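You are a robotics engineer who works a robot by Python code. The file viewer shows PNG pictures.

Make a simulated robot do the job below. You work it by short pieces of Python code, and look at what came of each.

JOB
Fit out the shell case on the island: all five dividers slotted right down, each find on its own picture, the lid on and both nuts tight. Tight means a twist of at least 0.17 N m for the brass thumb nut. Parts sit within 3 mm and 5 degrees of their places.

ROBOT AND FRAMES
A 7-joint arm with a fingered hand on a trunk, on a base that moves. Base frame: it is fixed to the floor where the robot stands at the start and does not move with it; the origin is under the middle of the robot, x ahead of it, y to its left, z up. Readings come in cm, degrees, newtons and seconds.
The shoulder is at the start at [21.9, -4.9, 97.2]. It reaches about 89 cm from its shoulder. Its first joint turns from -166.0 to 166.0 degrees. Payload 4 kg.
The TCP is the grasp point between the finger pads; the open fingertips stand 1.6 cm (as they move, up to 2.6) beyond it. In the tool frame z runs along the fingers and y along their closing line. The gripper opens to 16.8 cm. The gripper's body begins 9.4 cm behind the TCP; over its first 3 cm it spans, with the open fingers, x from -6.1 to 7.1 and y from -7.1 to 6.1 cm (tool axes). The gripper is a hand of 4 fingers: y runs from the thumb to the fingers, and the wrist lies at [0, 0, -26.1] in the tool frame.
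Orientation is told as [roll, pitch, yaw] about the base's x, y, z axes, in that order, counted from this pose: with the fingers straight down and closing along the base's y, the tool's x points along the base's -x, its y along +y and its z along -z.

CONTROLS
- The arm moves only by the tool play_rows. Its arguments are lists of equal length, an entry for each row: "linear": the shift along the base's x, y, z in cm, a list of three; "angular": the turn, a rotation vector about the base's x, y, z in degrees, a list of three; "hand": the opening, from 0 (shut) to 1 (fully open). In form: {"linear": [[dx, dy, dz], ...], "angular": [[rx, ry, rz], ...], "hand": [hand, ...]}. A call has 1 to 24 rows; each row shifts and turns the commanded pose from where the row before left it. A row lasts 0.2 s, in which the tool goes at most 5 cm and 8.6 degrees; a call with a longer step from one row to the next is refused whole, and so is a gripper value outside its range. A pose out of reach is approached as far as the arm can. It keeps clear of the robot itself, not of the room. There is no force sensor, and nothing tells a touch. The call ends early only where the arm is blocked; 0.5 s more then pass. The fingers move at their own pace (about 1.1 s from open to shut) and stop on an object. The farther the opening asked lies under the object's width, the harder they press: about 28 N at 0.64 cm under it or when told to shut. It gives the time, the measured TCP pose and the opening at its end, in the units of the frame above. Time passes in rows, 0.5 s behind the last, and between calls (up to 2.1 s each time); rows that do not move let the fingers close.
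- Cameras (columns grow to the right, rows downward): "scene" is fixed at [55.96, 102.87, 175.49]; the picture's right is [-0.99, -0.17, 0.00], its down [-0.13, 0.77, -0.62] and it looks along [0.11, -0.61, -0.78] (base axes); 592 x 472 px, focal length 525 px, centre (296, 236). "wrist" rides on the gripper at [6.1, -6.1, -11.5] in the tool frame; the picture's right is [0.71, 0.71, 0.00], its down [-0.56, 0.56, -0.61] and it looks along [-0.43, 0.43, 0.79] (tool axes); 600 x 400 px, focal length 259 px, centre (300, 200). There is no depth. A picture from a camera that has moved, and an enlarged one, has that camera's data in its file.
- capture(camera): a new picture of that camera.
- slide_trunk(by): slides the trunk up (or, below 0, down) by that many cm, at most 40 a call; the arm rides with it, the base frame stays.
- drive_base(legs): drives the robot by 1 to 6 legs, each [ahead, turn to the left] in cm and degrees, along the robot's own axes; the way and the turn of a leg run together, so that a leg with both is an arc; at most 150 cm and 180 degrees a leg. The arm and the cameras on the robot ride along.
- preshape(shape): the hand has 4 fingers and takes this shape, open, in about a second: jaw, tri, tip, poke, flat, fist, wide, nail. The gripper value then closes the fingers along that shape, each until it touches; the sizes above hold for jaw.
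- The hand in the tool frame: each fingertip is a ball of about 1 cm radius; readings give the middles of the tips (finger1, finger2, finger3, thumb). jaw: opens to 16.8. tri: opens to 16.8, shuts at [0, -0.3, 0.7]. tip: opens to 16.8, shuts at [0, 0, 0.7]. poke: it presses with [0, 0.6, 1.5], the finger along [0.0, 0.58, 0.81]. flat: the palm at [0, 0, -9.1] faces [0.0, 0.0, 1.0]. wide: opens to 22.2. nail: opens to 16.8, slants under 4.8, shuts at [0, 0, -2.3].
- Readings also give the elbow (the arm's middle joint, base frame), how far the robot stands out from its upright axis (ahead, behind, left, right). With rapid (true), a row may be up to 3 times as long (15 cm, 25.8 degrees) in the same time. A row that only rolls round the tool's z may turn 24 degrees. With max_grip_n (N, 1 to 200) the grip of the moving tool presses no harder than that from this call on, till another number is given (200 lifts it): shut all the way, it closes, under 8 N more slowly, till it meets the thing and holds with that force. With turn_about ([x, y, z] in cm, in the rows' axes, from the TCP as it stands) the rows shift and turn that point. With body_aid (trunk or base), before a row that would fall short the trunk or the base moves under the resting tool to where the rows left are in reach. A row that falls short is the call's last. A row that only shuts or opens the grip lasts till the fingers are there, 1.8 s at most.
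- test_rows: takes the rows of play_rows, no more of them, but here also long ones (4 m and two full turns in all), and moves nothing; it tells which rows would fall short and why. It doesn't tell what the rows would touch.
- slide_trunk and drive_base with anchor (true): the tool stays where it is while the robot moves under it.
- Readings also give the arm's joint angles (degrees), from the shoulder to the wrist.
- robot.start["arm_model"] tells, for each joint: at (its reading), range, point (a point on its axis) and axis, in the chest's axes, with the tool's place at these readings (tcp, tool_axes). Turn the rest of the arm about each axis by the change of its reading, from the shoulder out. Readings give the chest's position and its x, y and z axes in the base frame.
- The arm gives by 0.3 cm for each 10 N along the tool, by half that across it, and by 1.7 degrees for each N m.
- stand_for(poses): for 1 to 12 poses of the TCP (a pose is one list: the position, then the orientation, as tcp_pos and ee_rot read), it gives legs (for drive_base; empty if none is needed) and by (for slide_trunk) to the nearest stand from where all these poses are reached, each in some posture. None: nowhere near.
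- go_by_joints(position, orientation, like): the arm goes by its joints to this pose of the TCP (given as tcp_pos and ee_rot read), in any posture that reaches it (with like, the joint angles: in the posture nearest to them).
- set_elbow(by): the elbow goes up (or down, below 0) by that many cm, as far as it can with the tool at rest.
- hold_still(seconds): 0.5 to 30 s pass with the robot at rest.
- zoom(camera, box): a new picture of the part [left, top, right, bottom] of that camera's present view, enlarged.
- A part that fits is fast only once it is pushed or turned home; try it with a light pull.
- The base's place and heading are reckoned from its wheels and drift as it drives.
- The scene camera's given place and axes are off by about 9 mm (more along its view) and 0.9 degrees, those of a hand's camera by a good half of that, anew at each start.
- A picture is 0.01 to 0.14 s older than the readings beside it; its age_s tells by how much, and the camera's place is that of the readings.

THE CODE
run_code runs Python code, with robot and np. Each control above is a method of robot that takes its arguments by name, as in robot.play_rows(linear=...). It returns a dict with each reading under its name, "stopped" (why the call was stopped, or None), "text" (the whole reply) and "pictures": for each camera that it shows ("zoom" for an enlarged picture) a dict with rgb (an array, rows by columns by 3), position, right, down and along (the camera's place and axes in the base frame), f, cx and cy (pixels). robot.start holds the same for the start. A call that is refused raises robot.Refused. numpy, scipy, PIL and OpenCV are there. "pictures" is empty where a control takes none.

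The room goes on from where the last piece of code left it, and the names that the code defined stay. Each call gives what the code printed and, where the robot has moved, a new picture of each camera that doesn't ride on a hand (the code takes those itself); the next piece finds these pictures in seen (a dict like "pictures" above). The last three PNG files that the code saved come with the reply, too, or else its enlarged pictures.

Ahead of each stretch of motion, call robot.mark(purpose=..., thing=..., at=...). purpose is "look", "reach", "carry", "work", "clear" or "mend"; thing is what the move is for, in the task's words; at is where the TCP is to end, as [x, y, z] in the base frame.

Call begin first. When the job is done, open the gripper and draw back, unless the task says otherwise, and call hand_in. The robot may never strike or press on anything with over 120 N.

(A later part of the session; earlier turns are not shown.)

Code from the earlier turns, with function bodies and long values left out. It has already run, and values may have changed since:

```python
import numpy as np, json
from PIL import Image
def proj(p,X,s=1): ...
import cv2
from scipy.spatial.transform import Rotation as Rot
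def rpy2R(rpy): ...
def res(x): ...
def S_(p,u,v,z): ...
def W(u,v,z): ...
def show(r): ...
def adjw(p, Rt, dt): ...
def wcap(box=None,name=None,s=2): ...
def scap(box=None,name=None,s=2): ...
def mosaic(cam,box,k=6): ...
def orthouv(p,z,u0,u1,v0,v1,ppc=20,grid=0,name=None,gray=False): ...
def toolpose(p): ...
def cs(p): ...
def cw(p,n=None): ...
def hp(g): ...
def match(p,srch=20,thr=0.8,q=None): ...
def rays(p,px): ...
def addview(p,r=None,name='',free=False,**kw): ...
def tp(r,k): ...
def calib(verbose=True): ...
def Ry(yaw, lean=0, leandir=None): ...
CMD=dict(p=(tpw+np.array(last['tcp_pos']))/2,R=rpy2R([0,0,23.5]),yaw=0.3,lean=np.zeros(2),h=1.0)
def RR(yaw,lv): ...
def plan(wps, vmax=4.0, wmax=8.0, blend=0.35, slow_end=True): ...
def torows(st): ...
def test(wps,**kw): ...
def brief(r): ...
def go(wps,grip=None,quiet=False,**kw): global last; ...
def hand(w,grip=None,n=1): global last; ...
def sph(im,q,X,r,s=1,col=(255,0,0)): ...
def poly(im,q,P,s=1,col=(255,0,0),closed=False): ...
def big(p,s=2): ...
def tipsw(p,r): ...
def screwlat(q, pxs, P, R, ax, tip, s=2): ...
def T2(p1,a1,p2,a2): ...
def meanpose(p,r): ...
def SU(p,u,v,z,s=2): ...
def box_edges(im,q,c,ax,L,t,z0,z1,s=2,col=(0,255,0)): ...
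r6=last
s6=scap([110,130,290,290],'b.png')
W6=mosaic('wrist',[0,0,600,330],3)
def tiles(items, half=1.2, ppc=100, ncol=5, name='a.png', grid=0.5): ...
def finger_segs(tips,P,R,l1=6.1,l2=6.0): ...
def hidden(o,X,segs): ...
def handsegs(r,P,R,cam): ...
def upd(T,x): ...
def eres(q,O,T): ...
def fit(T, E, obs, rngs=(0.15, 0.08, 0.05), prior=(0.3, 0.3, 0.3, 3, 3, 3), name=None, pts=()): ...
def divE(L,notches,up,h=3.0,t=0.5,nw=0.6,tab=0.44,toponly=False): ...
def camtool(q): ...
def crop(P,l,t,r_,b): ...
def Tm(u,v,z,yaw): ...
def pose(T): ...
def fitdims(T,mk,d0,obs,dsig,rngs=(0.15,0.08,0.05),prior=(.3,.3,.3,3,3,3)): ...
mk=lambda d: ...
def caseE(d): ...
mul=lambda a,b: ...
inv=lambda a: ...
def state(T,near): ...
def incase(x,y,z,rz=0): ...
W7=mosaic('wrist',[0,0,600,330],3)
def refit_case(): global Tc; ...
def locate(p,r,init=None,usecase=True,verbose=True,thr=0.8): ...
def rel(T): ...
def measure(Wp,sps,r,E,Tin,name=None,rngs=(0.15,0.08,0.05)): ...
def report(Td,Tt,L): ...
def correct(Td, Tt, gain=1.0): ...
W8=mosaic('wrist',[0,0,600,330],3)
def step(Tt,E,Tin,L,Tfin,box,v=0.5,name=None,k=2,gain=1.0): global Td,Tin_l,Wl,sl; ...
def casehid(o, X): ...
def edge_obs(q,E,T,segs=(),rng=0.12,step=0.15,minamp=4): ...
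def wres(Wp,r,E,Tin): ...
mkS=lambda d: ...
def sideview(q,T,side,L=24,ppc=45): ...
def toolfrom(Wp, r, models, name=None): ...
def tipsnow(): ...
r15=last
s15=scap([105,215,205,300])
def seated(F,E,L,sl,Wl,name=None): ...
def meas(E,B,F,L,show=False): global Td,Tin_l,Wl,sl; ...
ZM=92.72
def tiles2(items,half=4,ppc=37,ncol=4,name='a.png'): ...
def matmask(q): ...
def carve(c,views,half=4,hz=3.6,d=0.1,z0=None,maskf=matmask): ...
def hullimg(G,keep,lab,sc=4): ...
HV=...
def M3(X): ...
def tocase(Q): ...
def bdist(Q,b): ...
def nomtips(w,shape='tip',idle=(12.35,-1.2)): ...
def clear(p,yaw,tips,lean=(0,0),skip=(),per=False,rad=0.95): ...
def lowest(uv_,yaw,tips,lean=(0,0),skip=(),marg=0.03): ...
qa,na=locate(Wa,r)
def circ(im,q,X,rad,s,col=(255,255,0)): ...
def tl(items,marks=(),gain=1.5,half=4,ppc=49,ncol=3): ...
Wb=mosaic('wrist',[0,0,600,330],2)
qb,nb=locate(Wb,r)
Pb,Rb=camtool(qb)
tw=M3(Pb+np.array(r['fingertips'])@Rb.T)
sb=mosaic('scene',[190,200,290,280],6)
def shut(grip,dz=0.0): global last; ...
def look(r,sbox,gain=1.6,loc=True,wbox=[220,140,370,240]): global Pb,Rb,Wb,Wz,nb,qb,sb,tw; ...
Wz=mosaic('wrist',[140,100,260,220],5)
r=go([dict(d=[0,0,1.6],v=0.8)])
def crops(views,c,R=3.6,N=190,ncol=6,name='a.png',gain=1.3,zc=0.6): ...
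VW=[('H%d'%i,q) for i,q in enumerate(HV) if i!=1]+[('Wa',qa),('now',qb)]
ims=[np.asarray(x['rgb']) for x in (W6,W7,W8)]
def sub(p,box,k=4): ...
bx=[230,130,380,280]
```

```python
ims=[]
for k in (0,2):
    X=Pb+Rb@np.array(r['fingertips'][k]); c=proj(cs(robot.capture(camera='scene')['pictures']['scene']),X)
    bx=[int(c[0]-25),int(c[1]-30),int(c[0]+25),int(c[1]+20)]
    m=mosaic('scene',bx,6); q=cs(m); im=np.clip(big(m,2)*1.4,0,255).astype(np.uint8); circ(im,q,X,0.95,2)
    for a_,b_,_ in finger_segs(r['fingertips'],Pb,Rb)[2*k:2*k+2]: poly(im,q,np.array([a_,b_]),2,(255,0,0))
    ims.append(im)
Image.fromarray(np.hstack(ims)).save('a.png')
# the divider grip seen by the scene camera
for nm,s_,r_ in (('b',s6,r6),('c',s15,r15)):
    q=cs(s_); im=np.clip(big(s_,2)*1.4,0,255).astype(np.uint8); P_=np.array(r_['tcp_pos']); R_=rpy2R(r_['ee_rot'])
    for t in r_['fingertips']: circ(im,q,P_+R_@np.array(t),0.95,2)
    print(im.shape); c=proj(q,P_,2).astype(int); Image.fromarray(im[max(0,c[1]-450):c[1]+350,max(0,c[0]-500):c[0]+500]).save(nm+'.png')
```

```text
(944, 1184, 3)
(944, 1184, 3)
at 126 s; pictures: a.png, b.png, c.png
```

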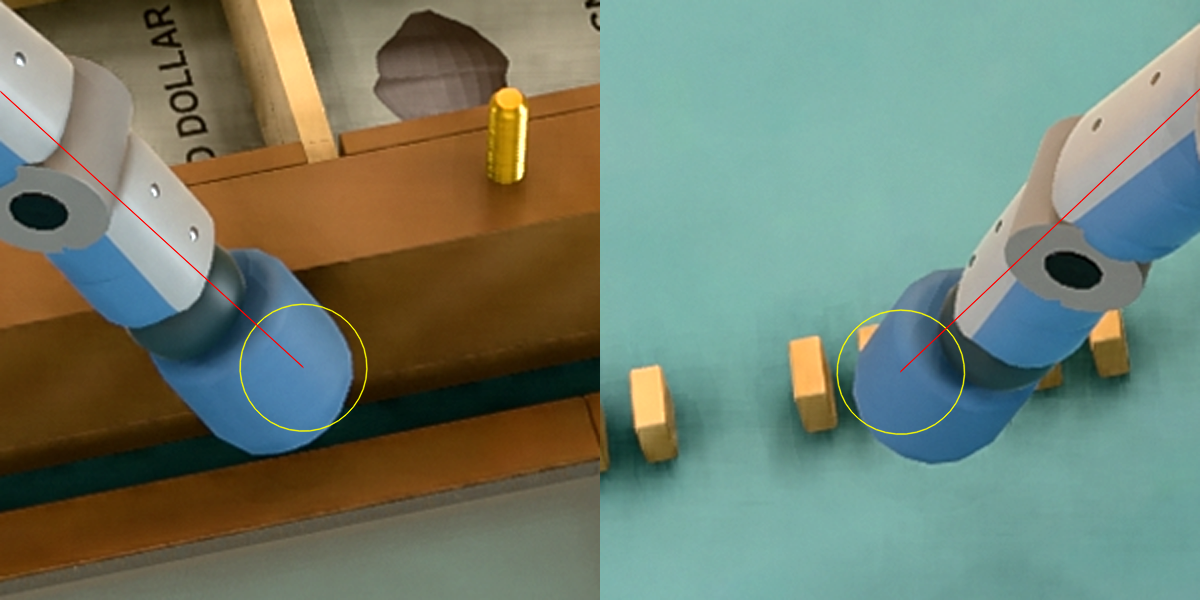

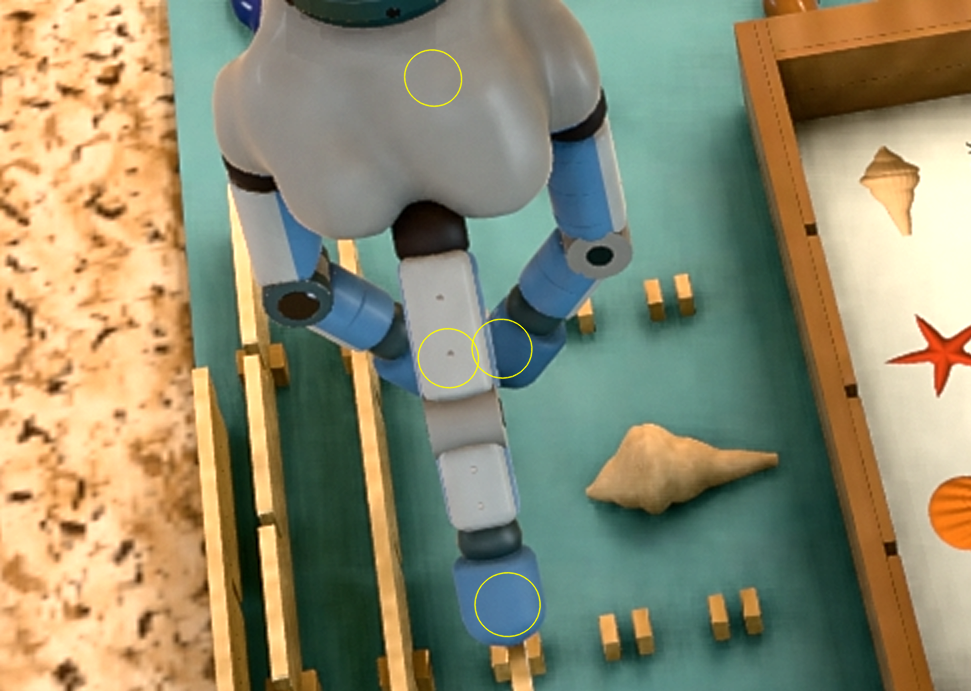

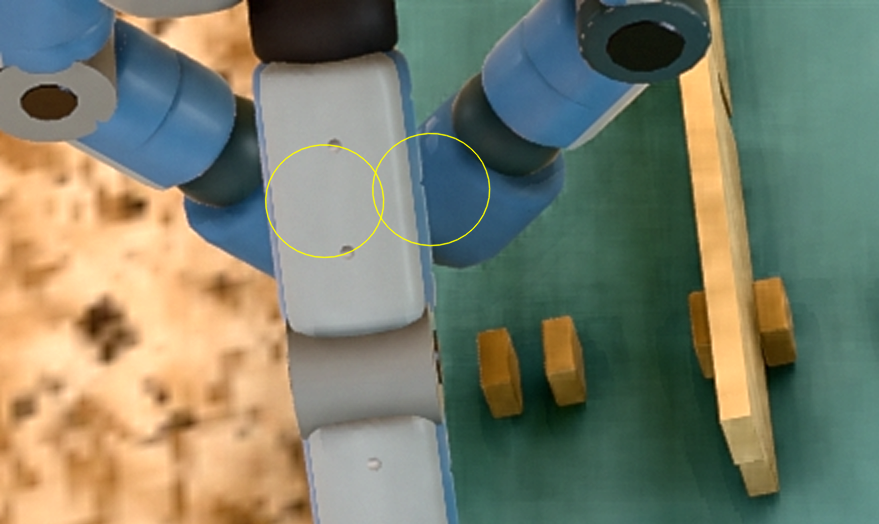

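```python
rnow=r
SN=mosaic('scene',[150,170,330,300],6); WN=mosaic('wrist',[200,120,420,300],4)
def rp(r_): return np.array(r_['tcp_pos']),rpy2R(r_['ee_rot'])
print(robot.start['tcp_pos'])
cand=[]
for n in range(3,18):
    for pre in('s','W'):
        p=globals().get(pre+str(n)); 
        if isinstance(p,dict) and 'rgb' in p and ('r%d'%n) in globals(): cand.append((pre+str(n),p,globals()['r%d'%n]))
print([(c[0],np.shape(c[1]['rgb'])[:2],round(c[1]['f'])) for c in cand])
def capcrop(q,X,R=2.6,N=240):
    o=np.array(q['position']); d=X-o; d/=np.linalg.norm(d); e1=np.cross(d,[0,0,1.]); e1/=np.linalg.norm(e1); e2=np.cross(d,e1)
    g=(np.arange(N)+.5-N/2)*2*R/N; P_=X+g[None,:,None]*e1+g[:,None,None]*e2
    px=proj(q,P_).astype(np.float32); im=cv2.remap(np.asarray(q['rgb']).astype(np.uint8),px[...,0]-.5,px[...,1]-.5,cv2.INTER_CUBIC)
    im=np.clip(im*1.4,0,255).astype(np.uint8); cv2.circle(im,(N//2,N//2),int(0.95*N/2/R),(255,255,0),1,cv2.LINE_AA); return im
ims=[]
for nm,p,r_ in [c for c in cand if c[0][0]=='s']+[('SN',SN,rnow)]:
    q=cs(p); P_,R_=rp(r_)
    for k in range(4):
        X=P_+R_@np.array(r_['fingertips'][k]); c=proj(q,X); H_,W_=q['rgb'].shape[:2]
        if 30<c[0]<W_-30 and 30<c[1]<H_-30:
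            im=capcrop(q,X,N=150); cv2.putText(im,'%s %d'%(nm,k),(2,12),0,0.4,(255,255,255),1); ims.append(im)
while len(ims)%8: ims.append(np.zeros_like(ims[0]))
Image.fromarray(np.vstack([np.hstack(ims[i:i+8]) for i in range(0,len(ims),8)])).save('a.png')
```

```text
[42.66, 3.05, 114.2]
[('s3', (472, 592), 1722), ('W3', (990, 1800), 777), ('s4', (472, 592), 2917), ('s5', (472, 592), 2917), ('s6', (472, 592), 1549), ('W6', (990, 1800), 777), ('s7', (472, 592), 3443), ('W7', (990, 1800), 777), ('s8', (472, 592), 3443), ('W8', (990, 1800), 777), ('s9', (472, 592), 2754), ('W9', (660, 1200), 518), ('s10', (472, 592), 2917), ('W10', (660, 1200), 518), ('s11', (472, 592), 2917), ('W11', (660, 1200), 518), ('s12', (472, 592), 2917), ('W12', (660, 1200), 518), ('s13', (472, 592), 2917), ('W13', (660, 1200), 518), ('s14', (472, 592), 2917), ('W14', (660, 1200), 518), ('s15', (472, 592), 2917), ('W15', (660, 1200), 518), ('W16', (660, 1200), 518), ('W17', (660, 1200), 518)]
at 126 s; pictures: a.png
```

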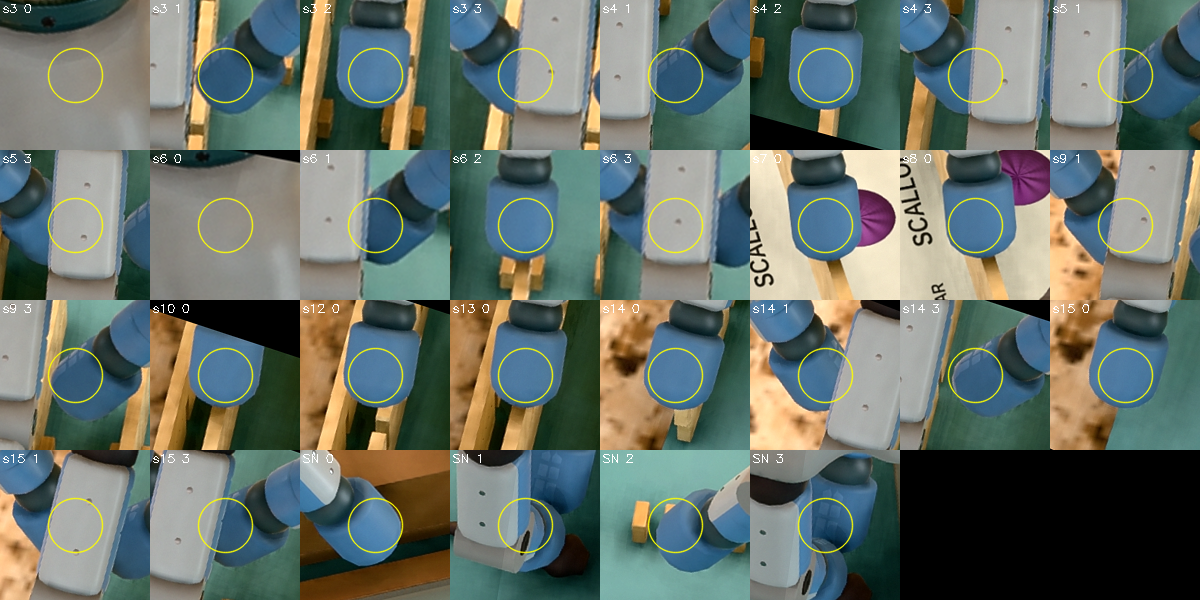

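```python
robot.mark(purpose='mend',thing='auger',at=W(99.2,14.0,94.63).tolist())
go([dict(d=[0,0,0.15],w=2.5,t=1)],grip=10,quiet=True)
go([dict(p=[87.75,15.12,95.1],v=1.5),dict(p=[87.75,15.12,94.65],v=0.6)],quiet=True)
r=hand(0,grip=3,n=4)
r=go([dict(p=[90.5,15.15,94.63],v=1.2)])
look(r,[170,190,270,270])
```

```text
t 129.4 stopped None tcp [87.93 14.84 94.65] err [ 0.18 -0.28  0.  ] roterr [0.07 0.19 0.1 ] grip 0.9 
  tips [[11.33, 0.0, -0.51], [0.08, 1.42, 0.58], [-11.4, -0.05, -0.47], [-0.06, -1.24, 0.61]] q [36.8, -70.0, 47.1, 59.9, -0.2, 73.0, -34.4] trunk 0.1
t 130.7 stopped None tcp [90.6  14.96 94.64] err [ 0.1  -0.19  0.01] roterr [0.17 0.15 0.1 ] grip 0.89 
  tips [[11.05, -0.02, -0.31], [0.08, 1.42, 0.58], [-11.06, -0.03, -0.33], [-0.06, -1.24, 0.61]] q [33.2, -64.2, 51.5, 52.4, -0.6, 76.2, -36.2] trunk 0.1
locate 0 106 [-0.    0.05 -0.   -0.   -0.    0.11] sd [0.021, 0.022, 0.016, 0.115, 0.115, 0.104]
tcp [90.52 15.   94.62] -cmd [ 0.02 -0.15 -0.01] tips [[80.25, 19.08, 94.97], [90.97, 16.35, 94.05], [100.78, 10.88, 94.92], [90.11, 13.83, 94.01]]
at 131 s; pictures: scene, s.png, w.png
```

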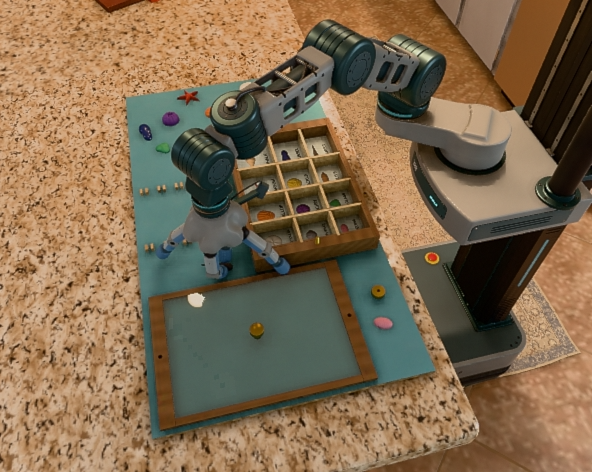

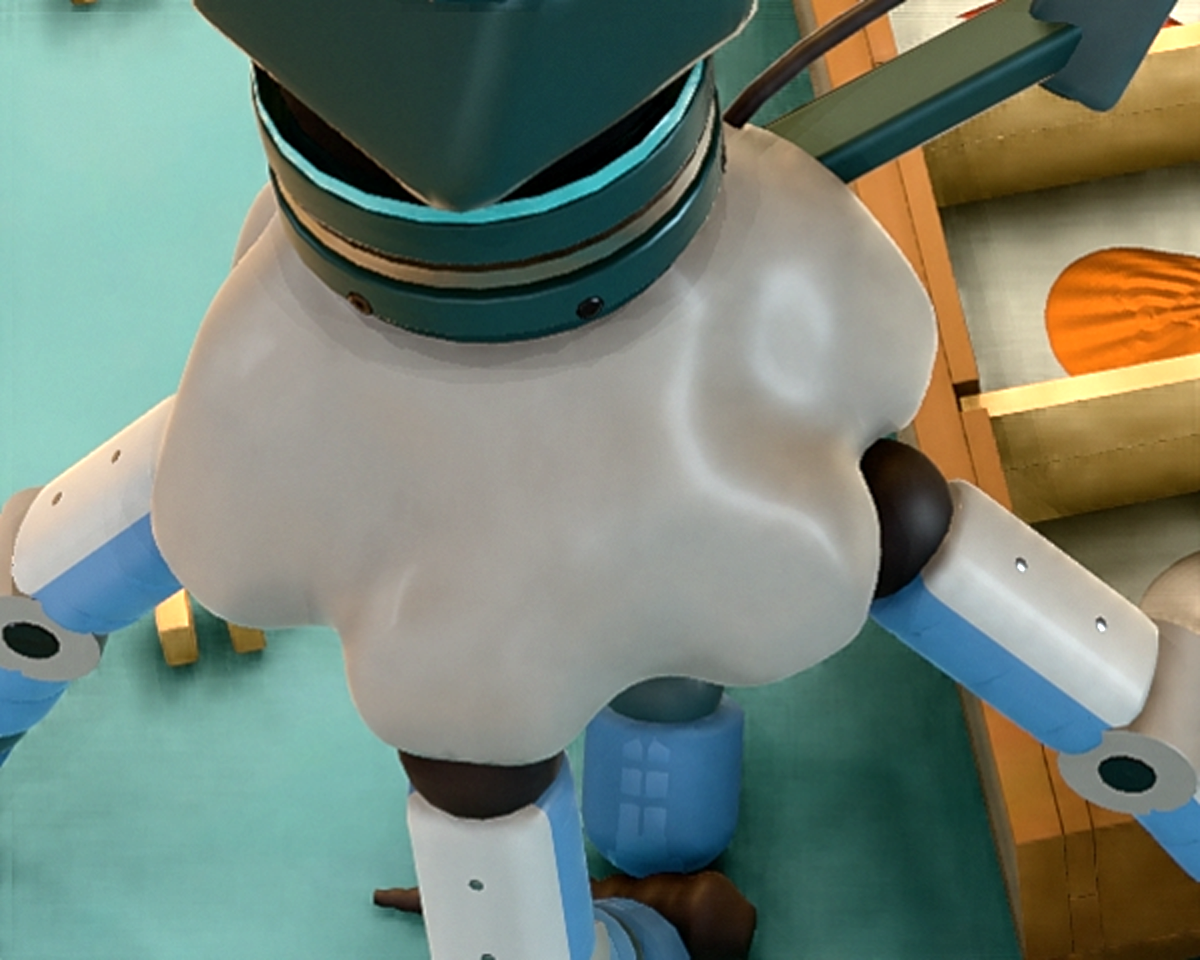

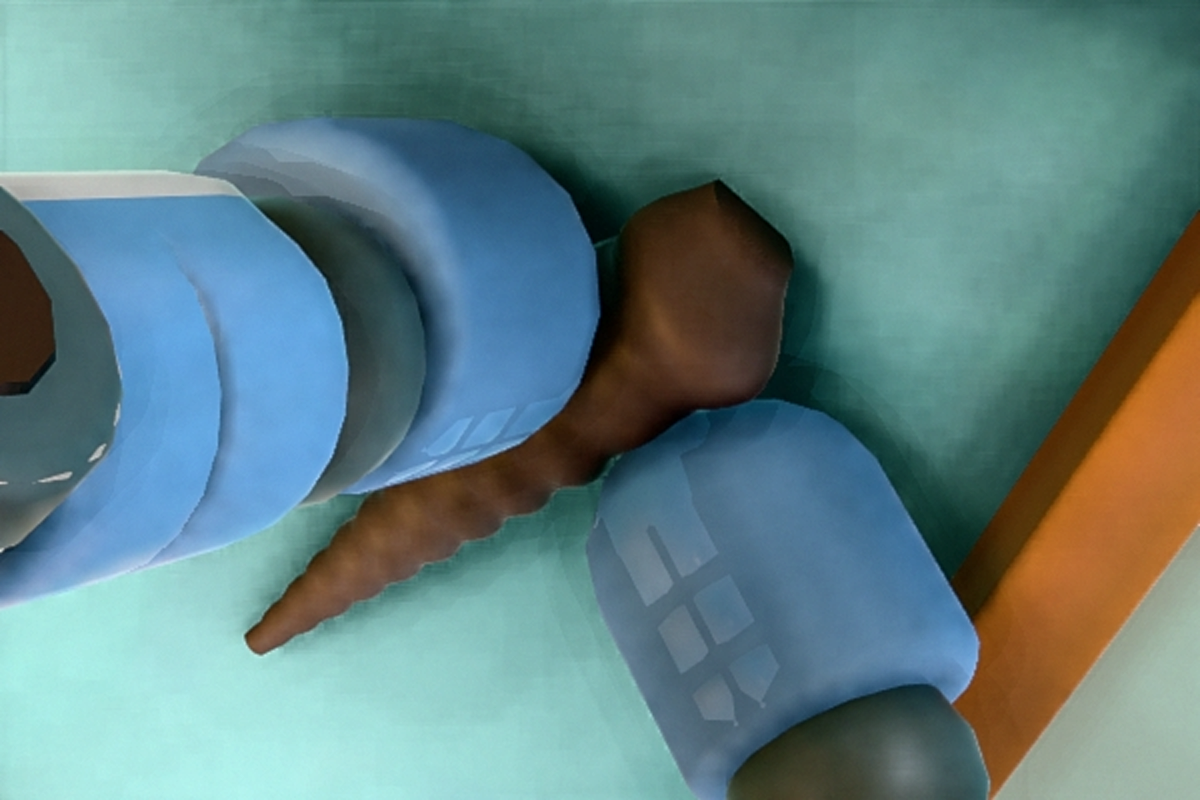

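```python
r=go([dict(p=[92,15.55,94.63],yaw=-24,v=1.8),dict(p=[96.8,15.55,94.63],v=2.0),dict(p=[99.3,14.15,94.63],yaw=-12,v=1.6)])
look(r,[130,190,230,270],loc=False)
qz=cw(Wz); tl([('W',qz,ZM+0.5,100,14),('S',cs(sb),ZM+0.5,100,14)],tw,ncol=2)
```

```text
t 132.5 stopped None tcp [99.39 13.9  94.74] err [ 0.09 -0.25  0.11] roterr [ 0.08 -0.12  0.1 ] grip 0.86 
  tips [[11.05, -0.02, -0.31], [-0.03, 1.23, 0.59], [-11.06, -0.03, -0.33], [0.0, -1.07, 0.59]] q [9.9, -30.8, 63.5, 30.4, -0.4, 86.1, -56.3] trunk 0.1
tcp [99.31 13.86 94.71] -cmd [ 0.01 -0.29  0.08] tips [[88.49, 16.15, 95.01], [99.59, 15.06, 94.12], [110.12, 11.53, 95.05], [99.08, 12.82, 94.12]]
at 132 s; pictures: scene, s.png, w.png, a.png
```

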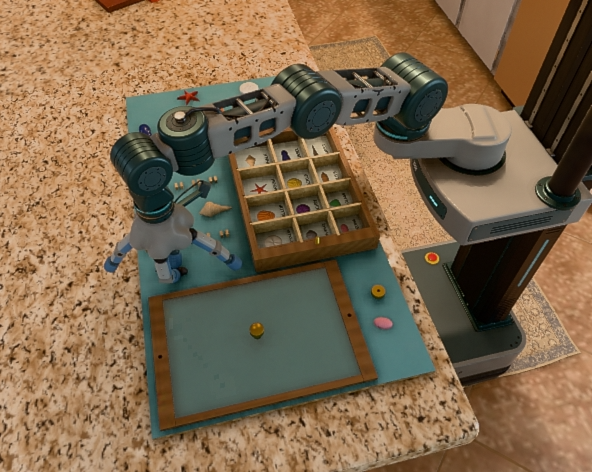

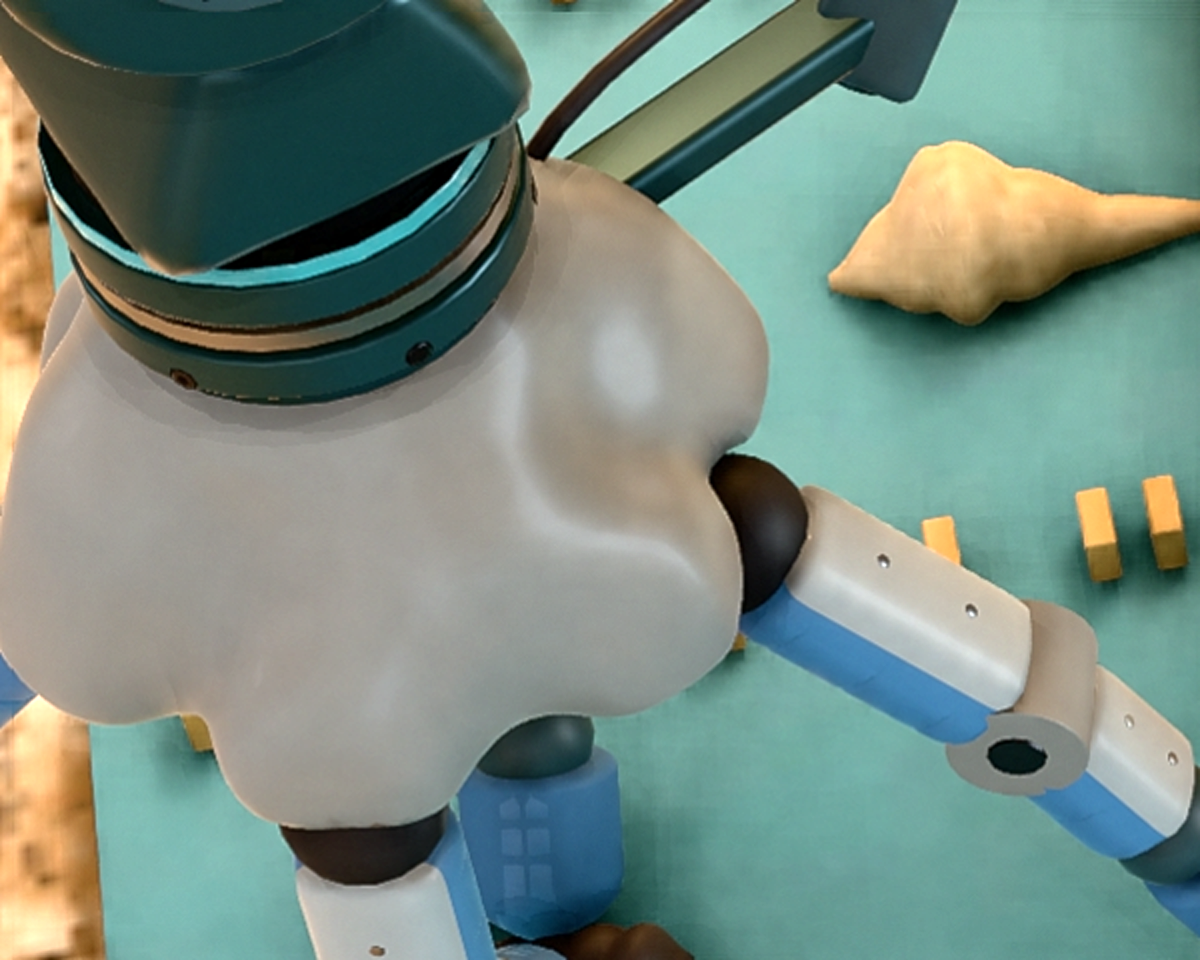

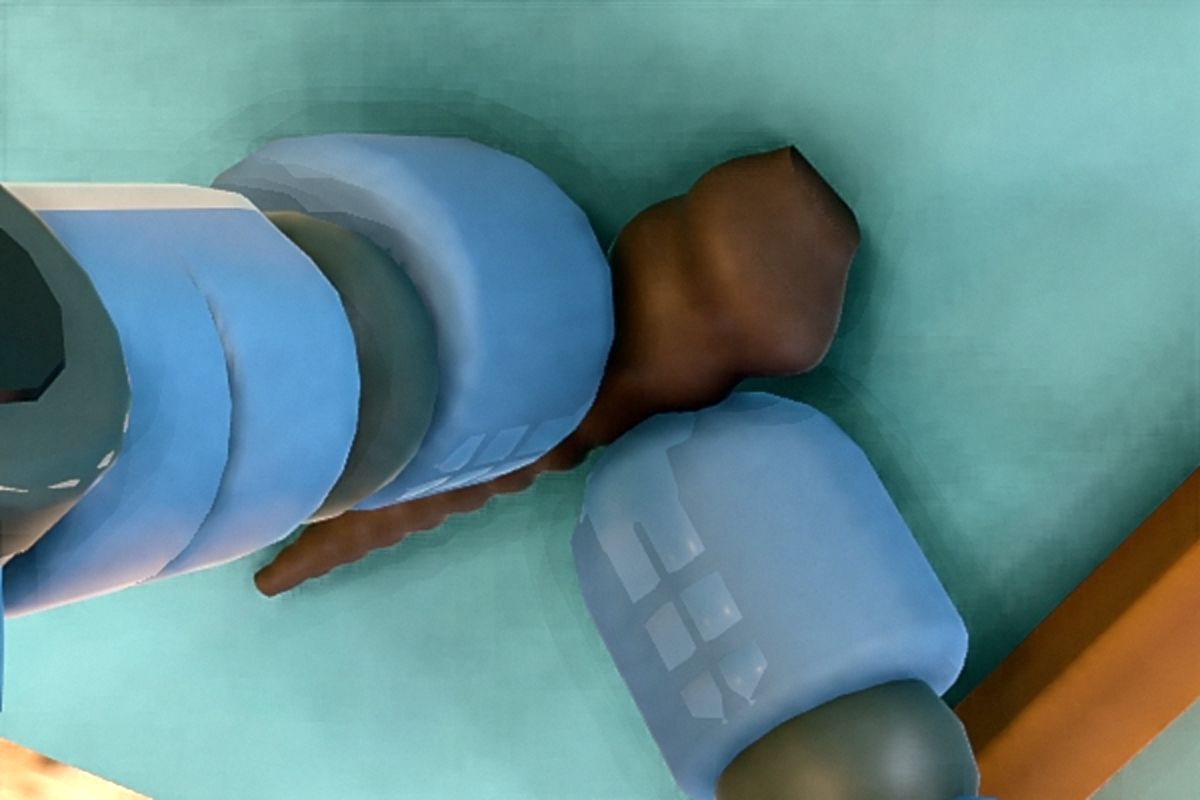

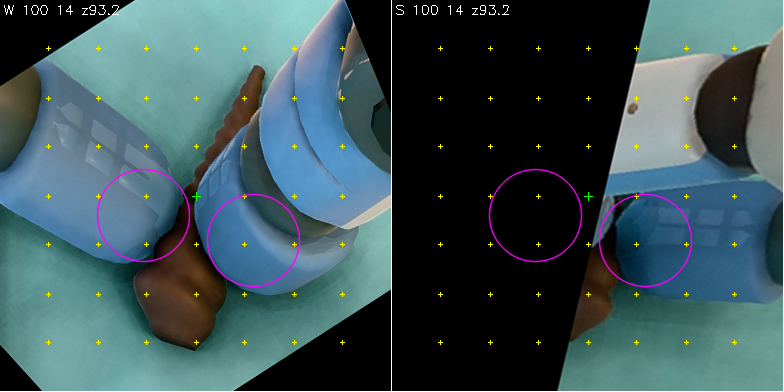

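```python
go([dict(d=[0.6,-0.15,0],t=1)],quiet=True)
robot.mark(purpose='reach',thing='auger',at=W(98.9,14.2,91.6).tolist())
go([dict(w=2.6,d=[0,0,0.2],t=1),dict(p=[98.9,14.3,96.8],lean=[-2.0,0.4],v=2.5)],grip=200,quiet=True)
r=robot.preshape(shape='nail'); CMD['h']=1.0; last=r
r=go([dict(w=2.8,t=1)],grip=200)
look(r,[130,190,230,270],loc=False,wbox=[200,80,400,280])
qz=cw(Wz); tl([('W',qz,ZM+0.5,100,14),('S',cs(sb),ZM+0.5,100,14)],tw,ncol=2)
```

```text
t 140.1 stopped None tcp [99.09 14.16 96.64] err [ 0.19 -0.14 -0.16] roterr [ 0.07 -0.26 -0.  ] grip 2.7 
  tips [[12.15, 0.01, -1.09], [0.0, 2.04, -2.57], [-12.09, -0.04, -1.06], [0.0, -2.17, -2.5]] q [-12.5, 0.8, 57.7, 36.6, -17.5, 87.3, -48.4] trunk 0.1
tcp [99.05 14.11 96.64] -cmd [ 0.15 -0.19 -0.16] tips [[87.21, 16.64, 98.11], [99.55, 16.08, 99.2], [110.89, 11.54, 97.31], [98.67, 11.97, 99.13]]
at 140 s; pictures: scene, s.png, w.png, a.png
```

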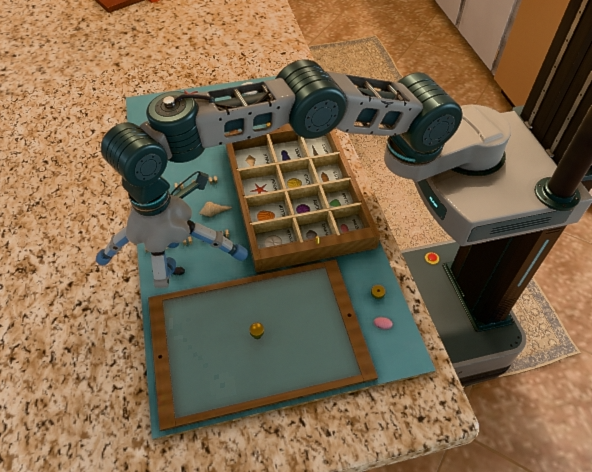

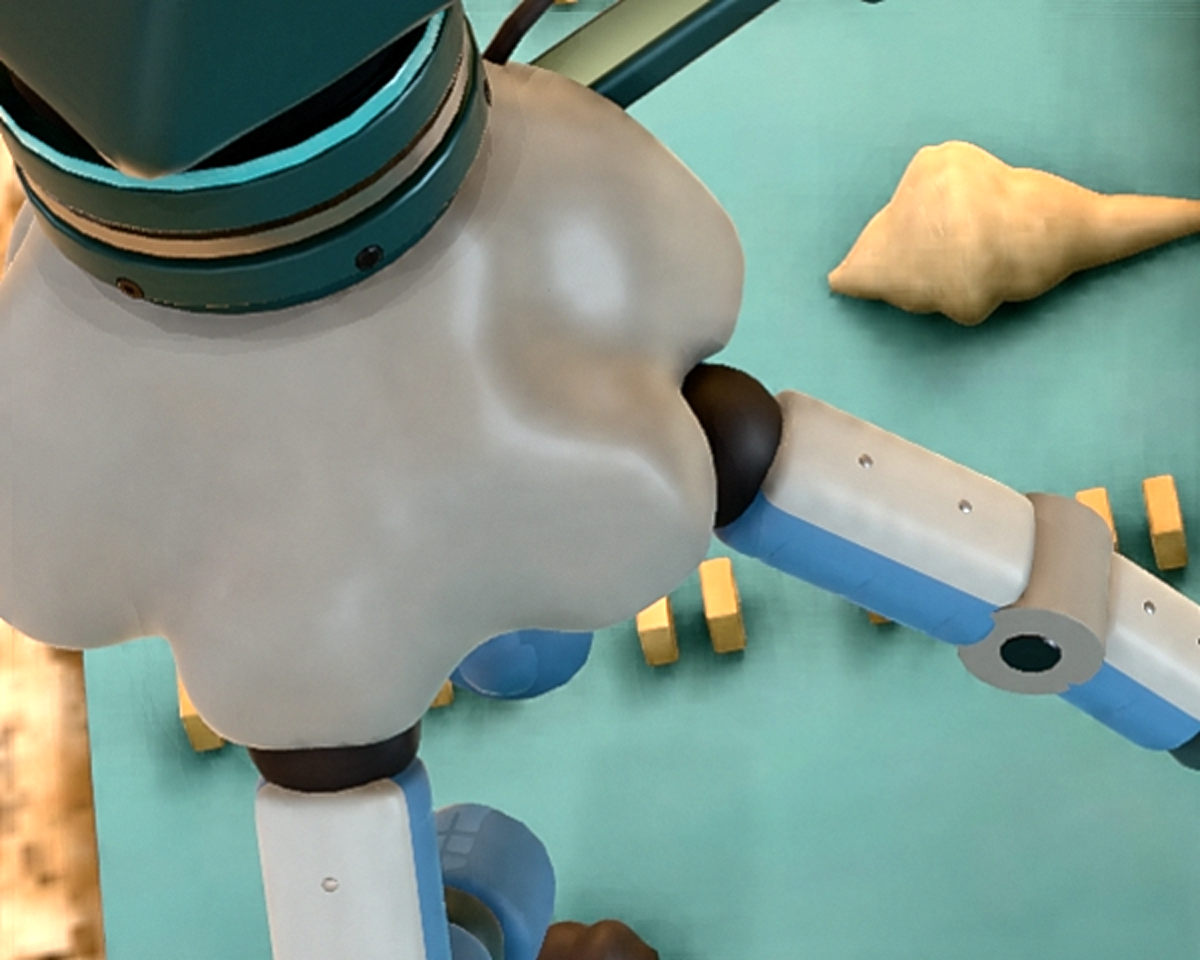

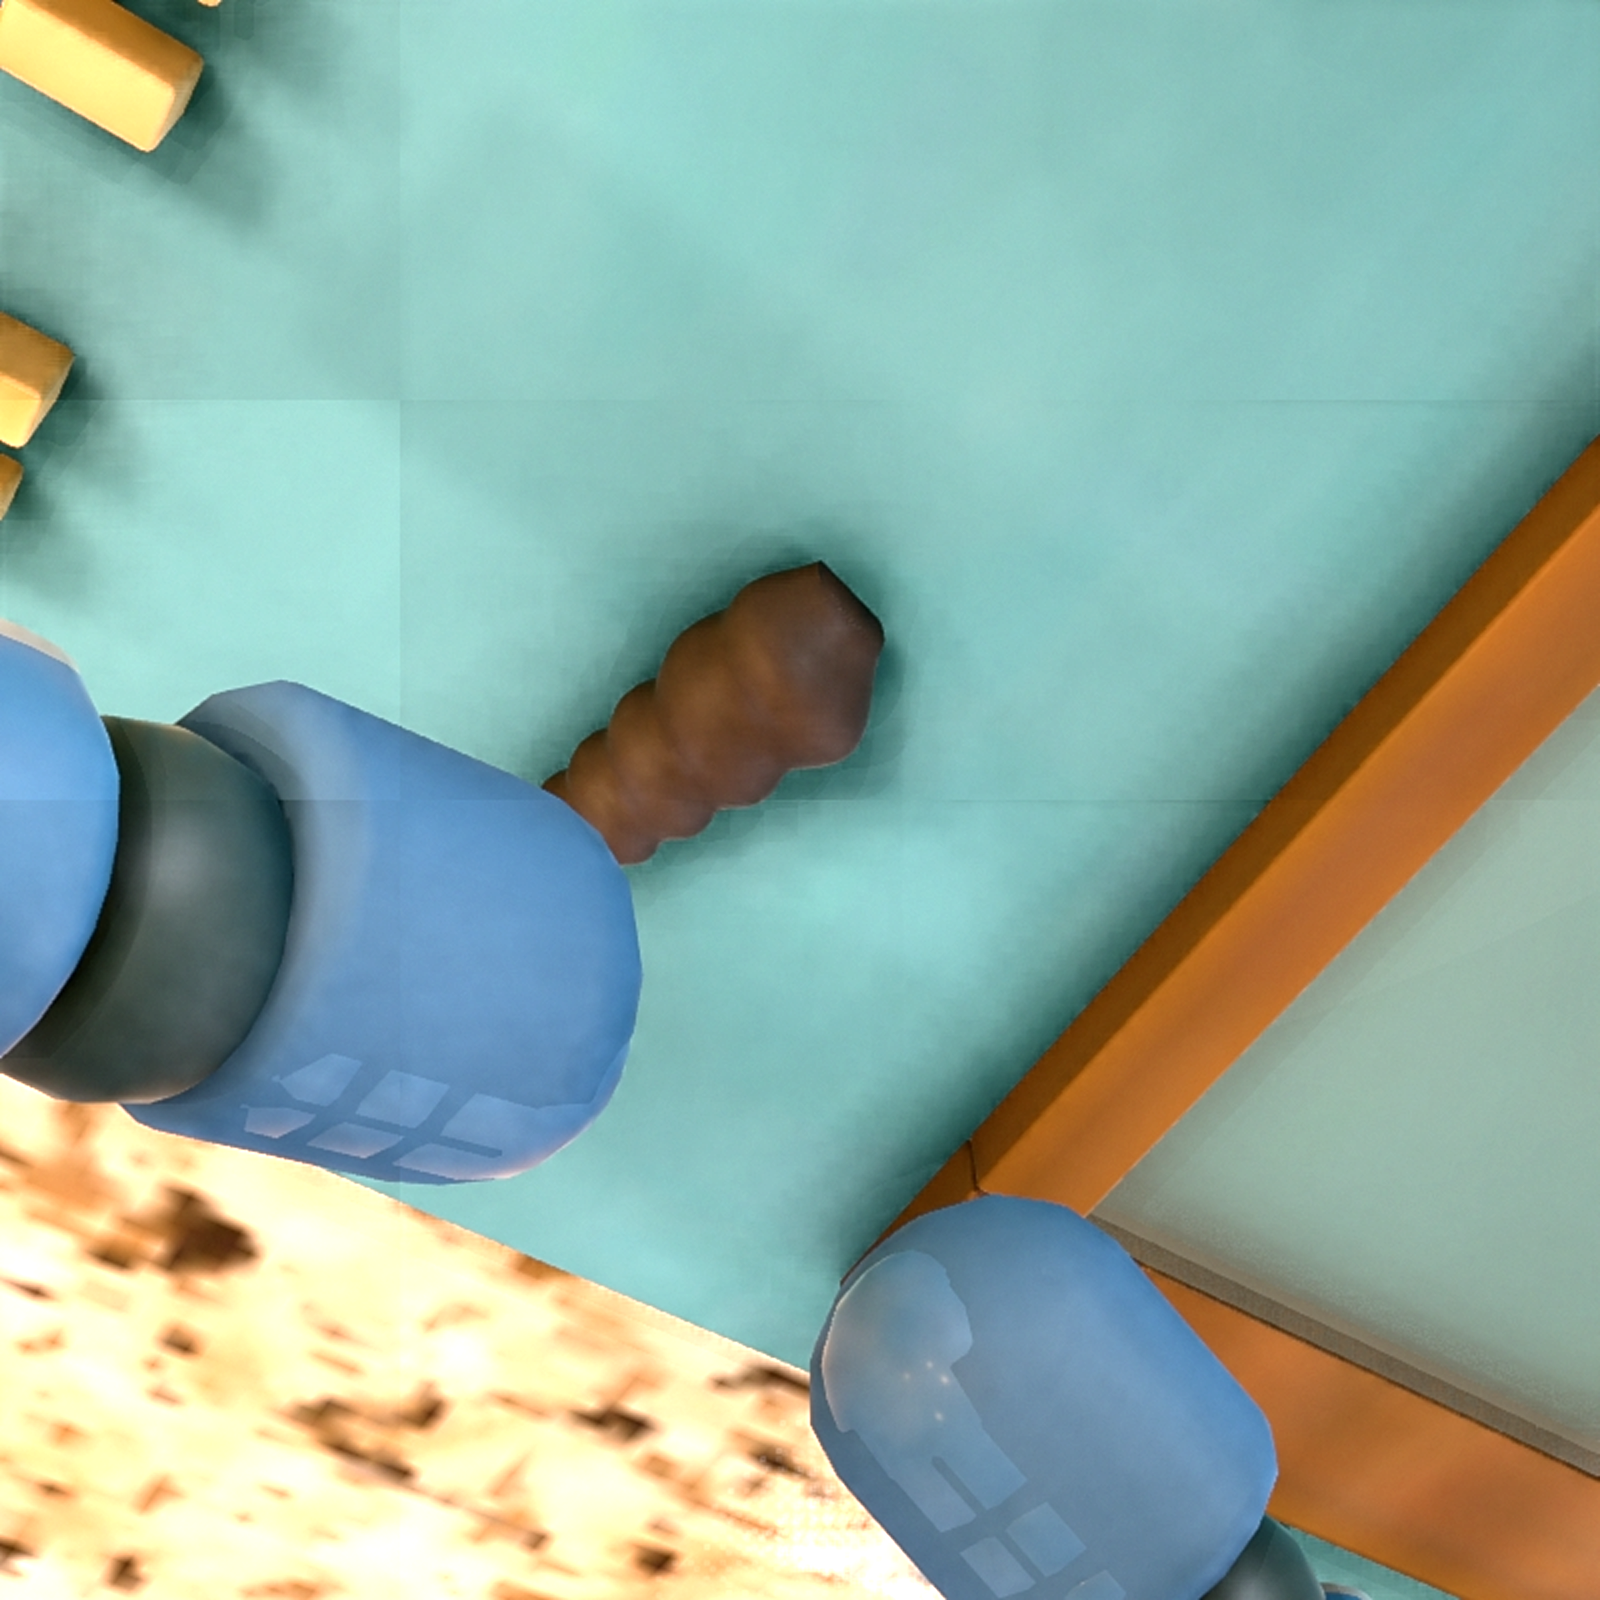

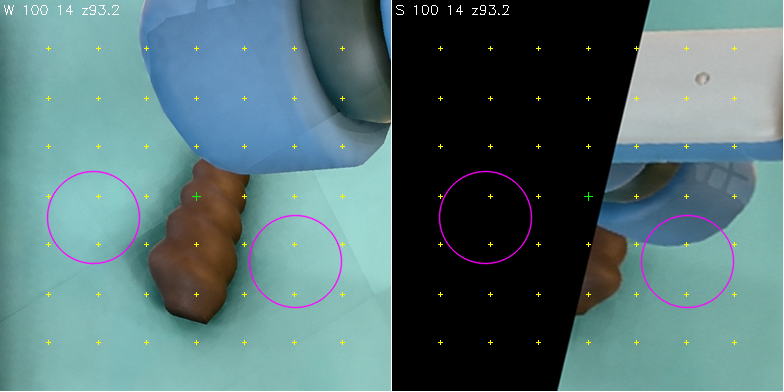

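```python
wps=[dict(p=[98.8,14.35,92.8],v=2.0),dict(p=[98.8,14.35,91.9],v=0.45)]
test(wps)
r=go(wps)
look(r,[110,210,230,290],loc=False,wbox=[220,160,380,280],gain=1.3)
qz=cw(Wz); tl([('W',qz,ZM+0.5,100,14),('S',cs(sb),ZM+0.5,100,14)],tw,ncol=2)
```

```text
6 rows: every row is in reach
fingertips at the last pose, as now bent (base frame): [[73.5, 49.6, 93.4], [85.0, 54.0, 94.5], [97.2, 54.4, 92.5], [85.8, 49.8, 94.4]]
t 141.8 stopped None tcp [98.75 14.2  92.  ] err [-0.05 -0.15  0.1 ] roterr [0.23 0.01 0.09] grip 2.76 
  tips [[12.48, -0.07, -1.32], [0.01, 2.44, -2.28], [-12.43, -0.03, -1.29], [0.02, -2.25, -2.25]] q [-13.4, 0.0, 56.4, 48.3, -4.2, 77.1, -60.1] trunk 0.1
tcp [98.78 14.13 91.9 ] -cmd [-0.02 -0.22 -0.  ] tips [[86.61, 16.64, 93.67], [99.35, 16.5, 94.18], [110.97, 11.51, 92.74], [98.37, 11.91, 94.15]]
at 142 s; pictures: scene, s.png, w.png, a.png
```

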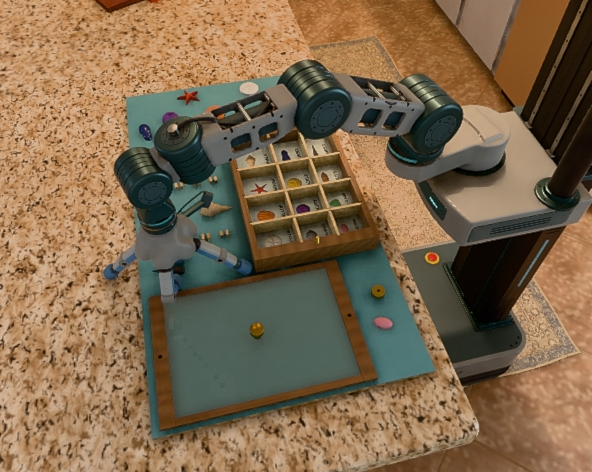

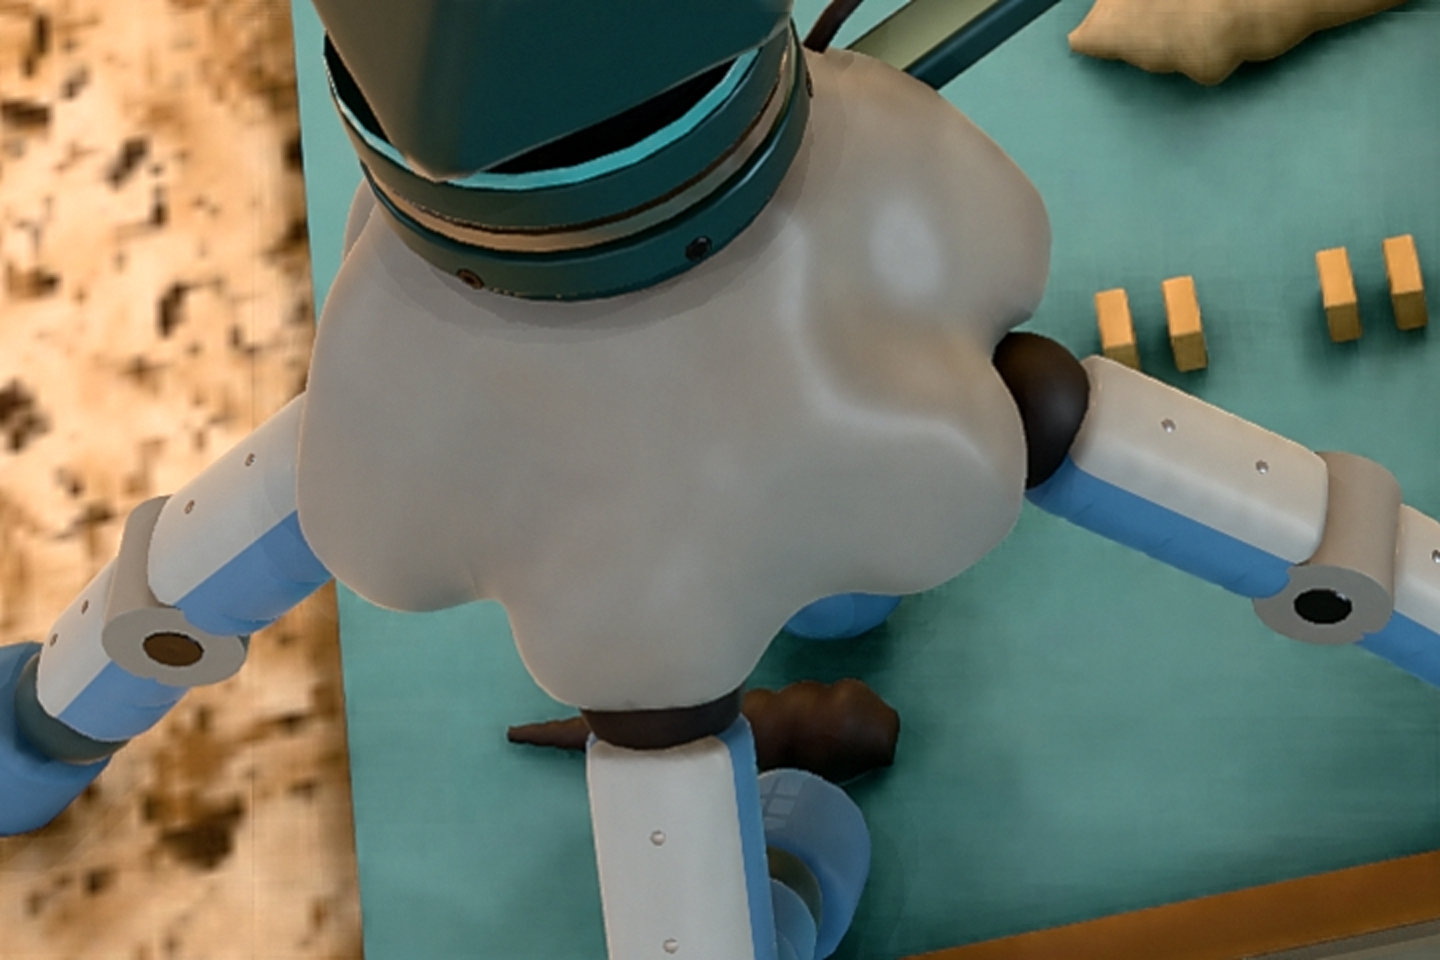

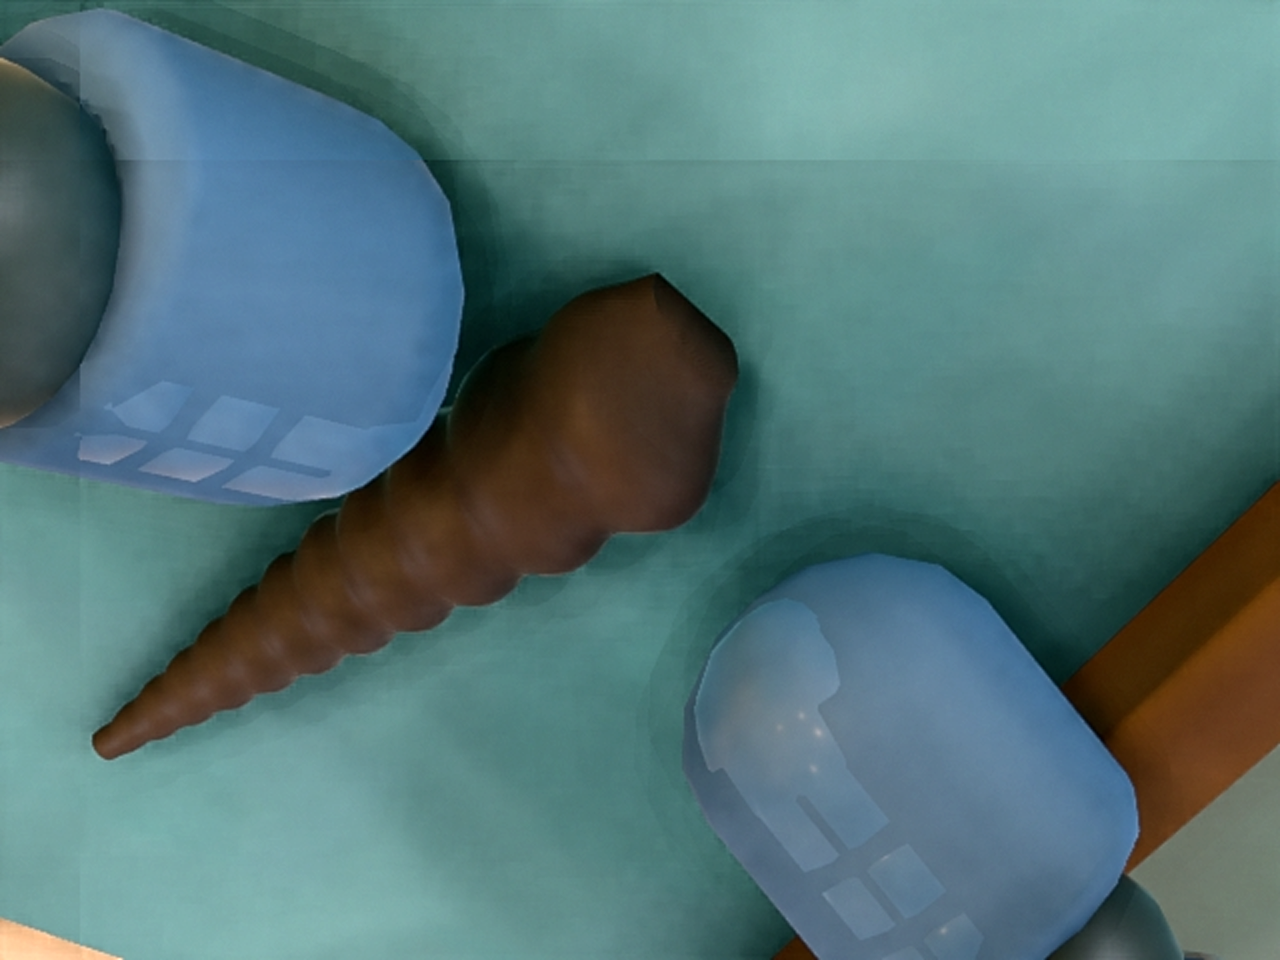

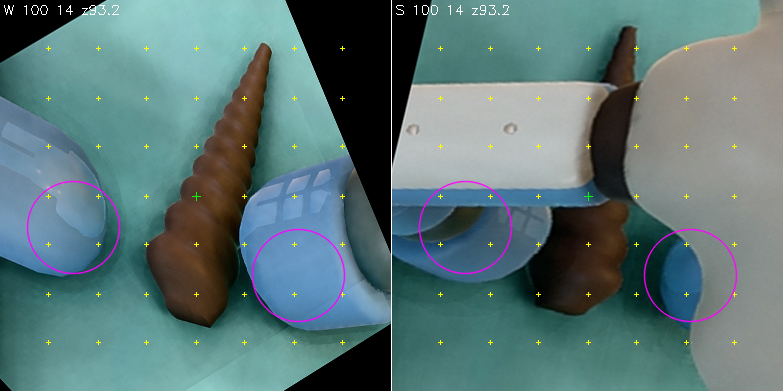

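```python
r=go([dict(d=[0,-0.1,-0.35],t=1)])
look(r,None,loc=False,wbox=[220,160,380,280],gain=1.3)
```

```text
t 142.3 stopped None tcp [98.81 14.16 91.92] err [ 0.01 -0.09  0.37] roterr [0.23 0.01 0.09] grip 2.76 
  tips [[12.47, 0.04, -1.35], [0.01, 2.44, -2.28], [-12.49, -0.03, -1.3], [0.02, -2.25, -2.25]] q [-13.3, 0.0, 56.4, 48.6, -4.3, 76.8, -60.1] trunk 0.1
tcp [98.72 14.23 91.85] -cmd [-0.08 -0.02  0.3 ] tips [[86.58, 16.85, 93.65], [99.3, 16.6, 94.14], [110.96, 11.59, 92.7], [98.31, 12.01, 94.1]]
at 142 s; pictures: scene, w.png
```

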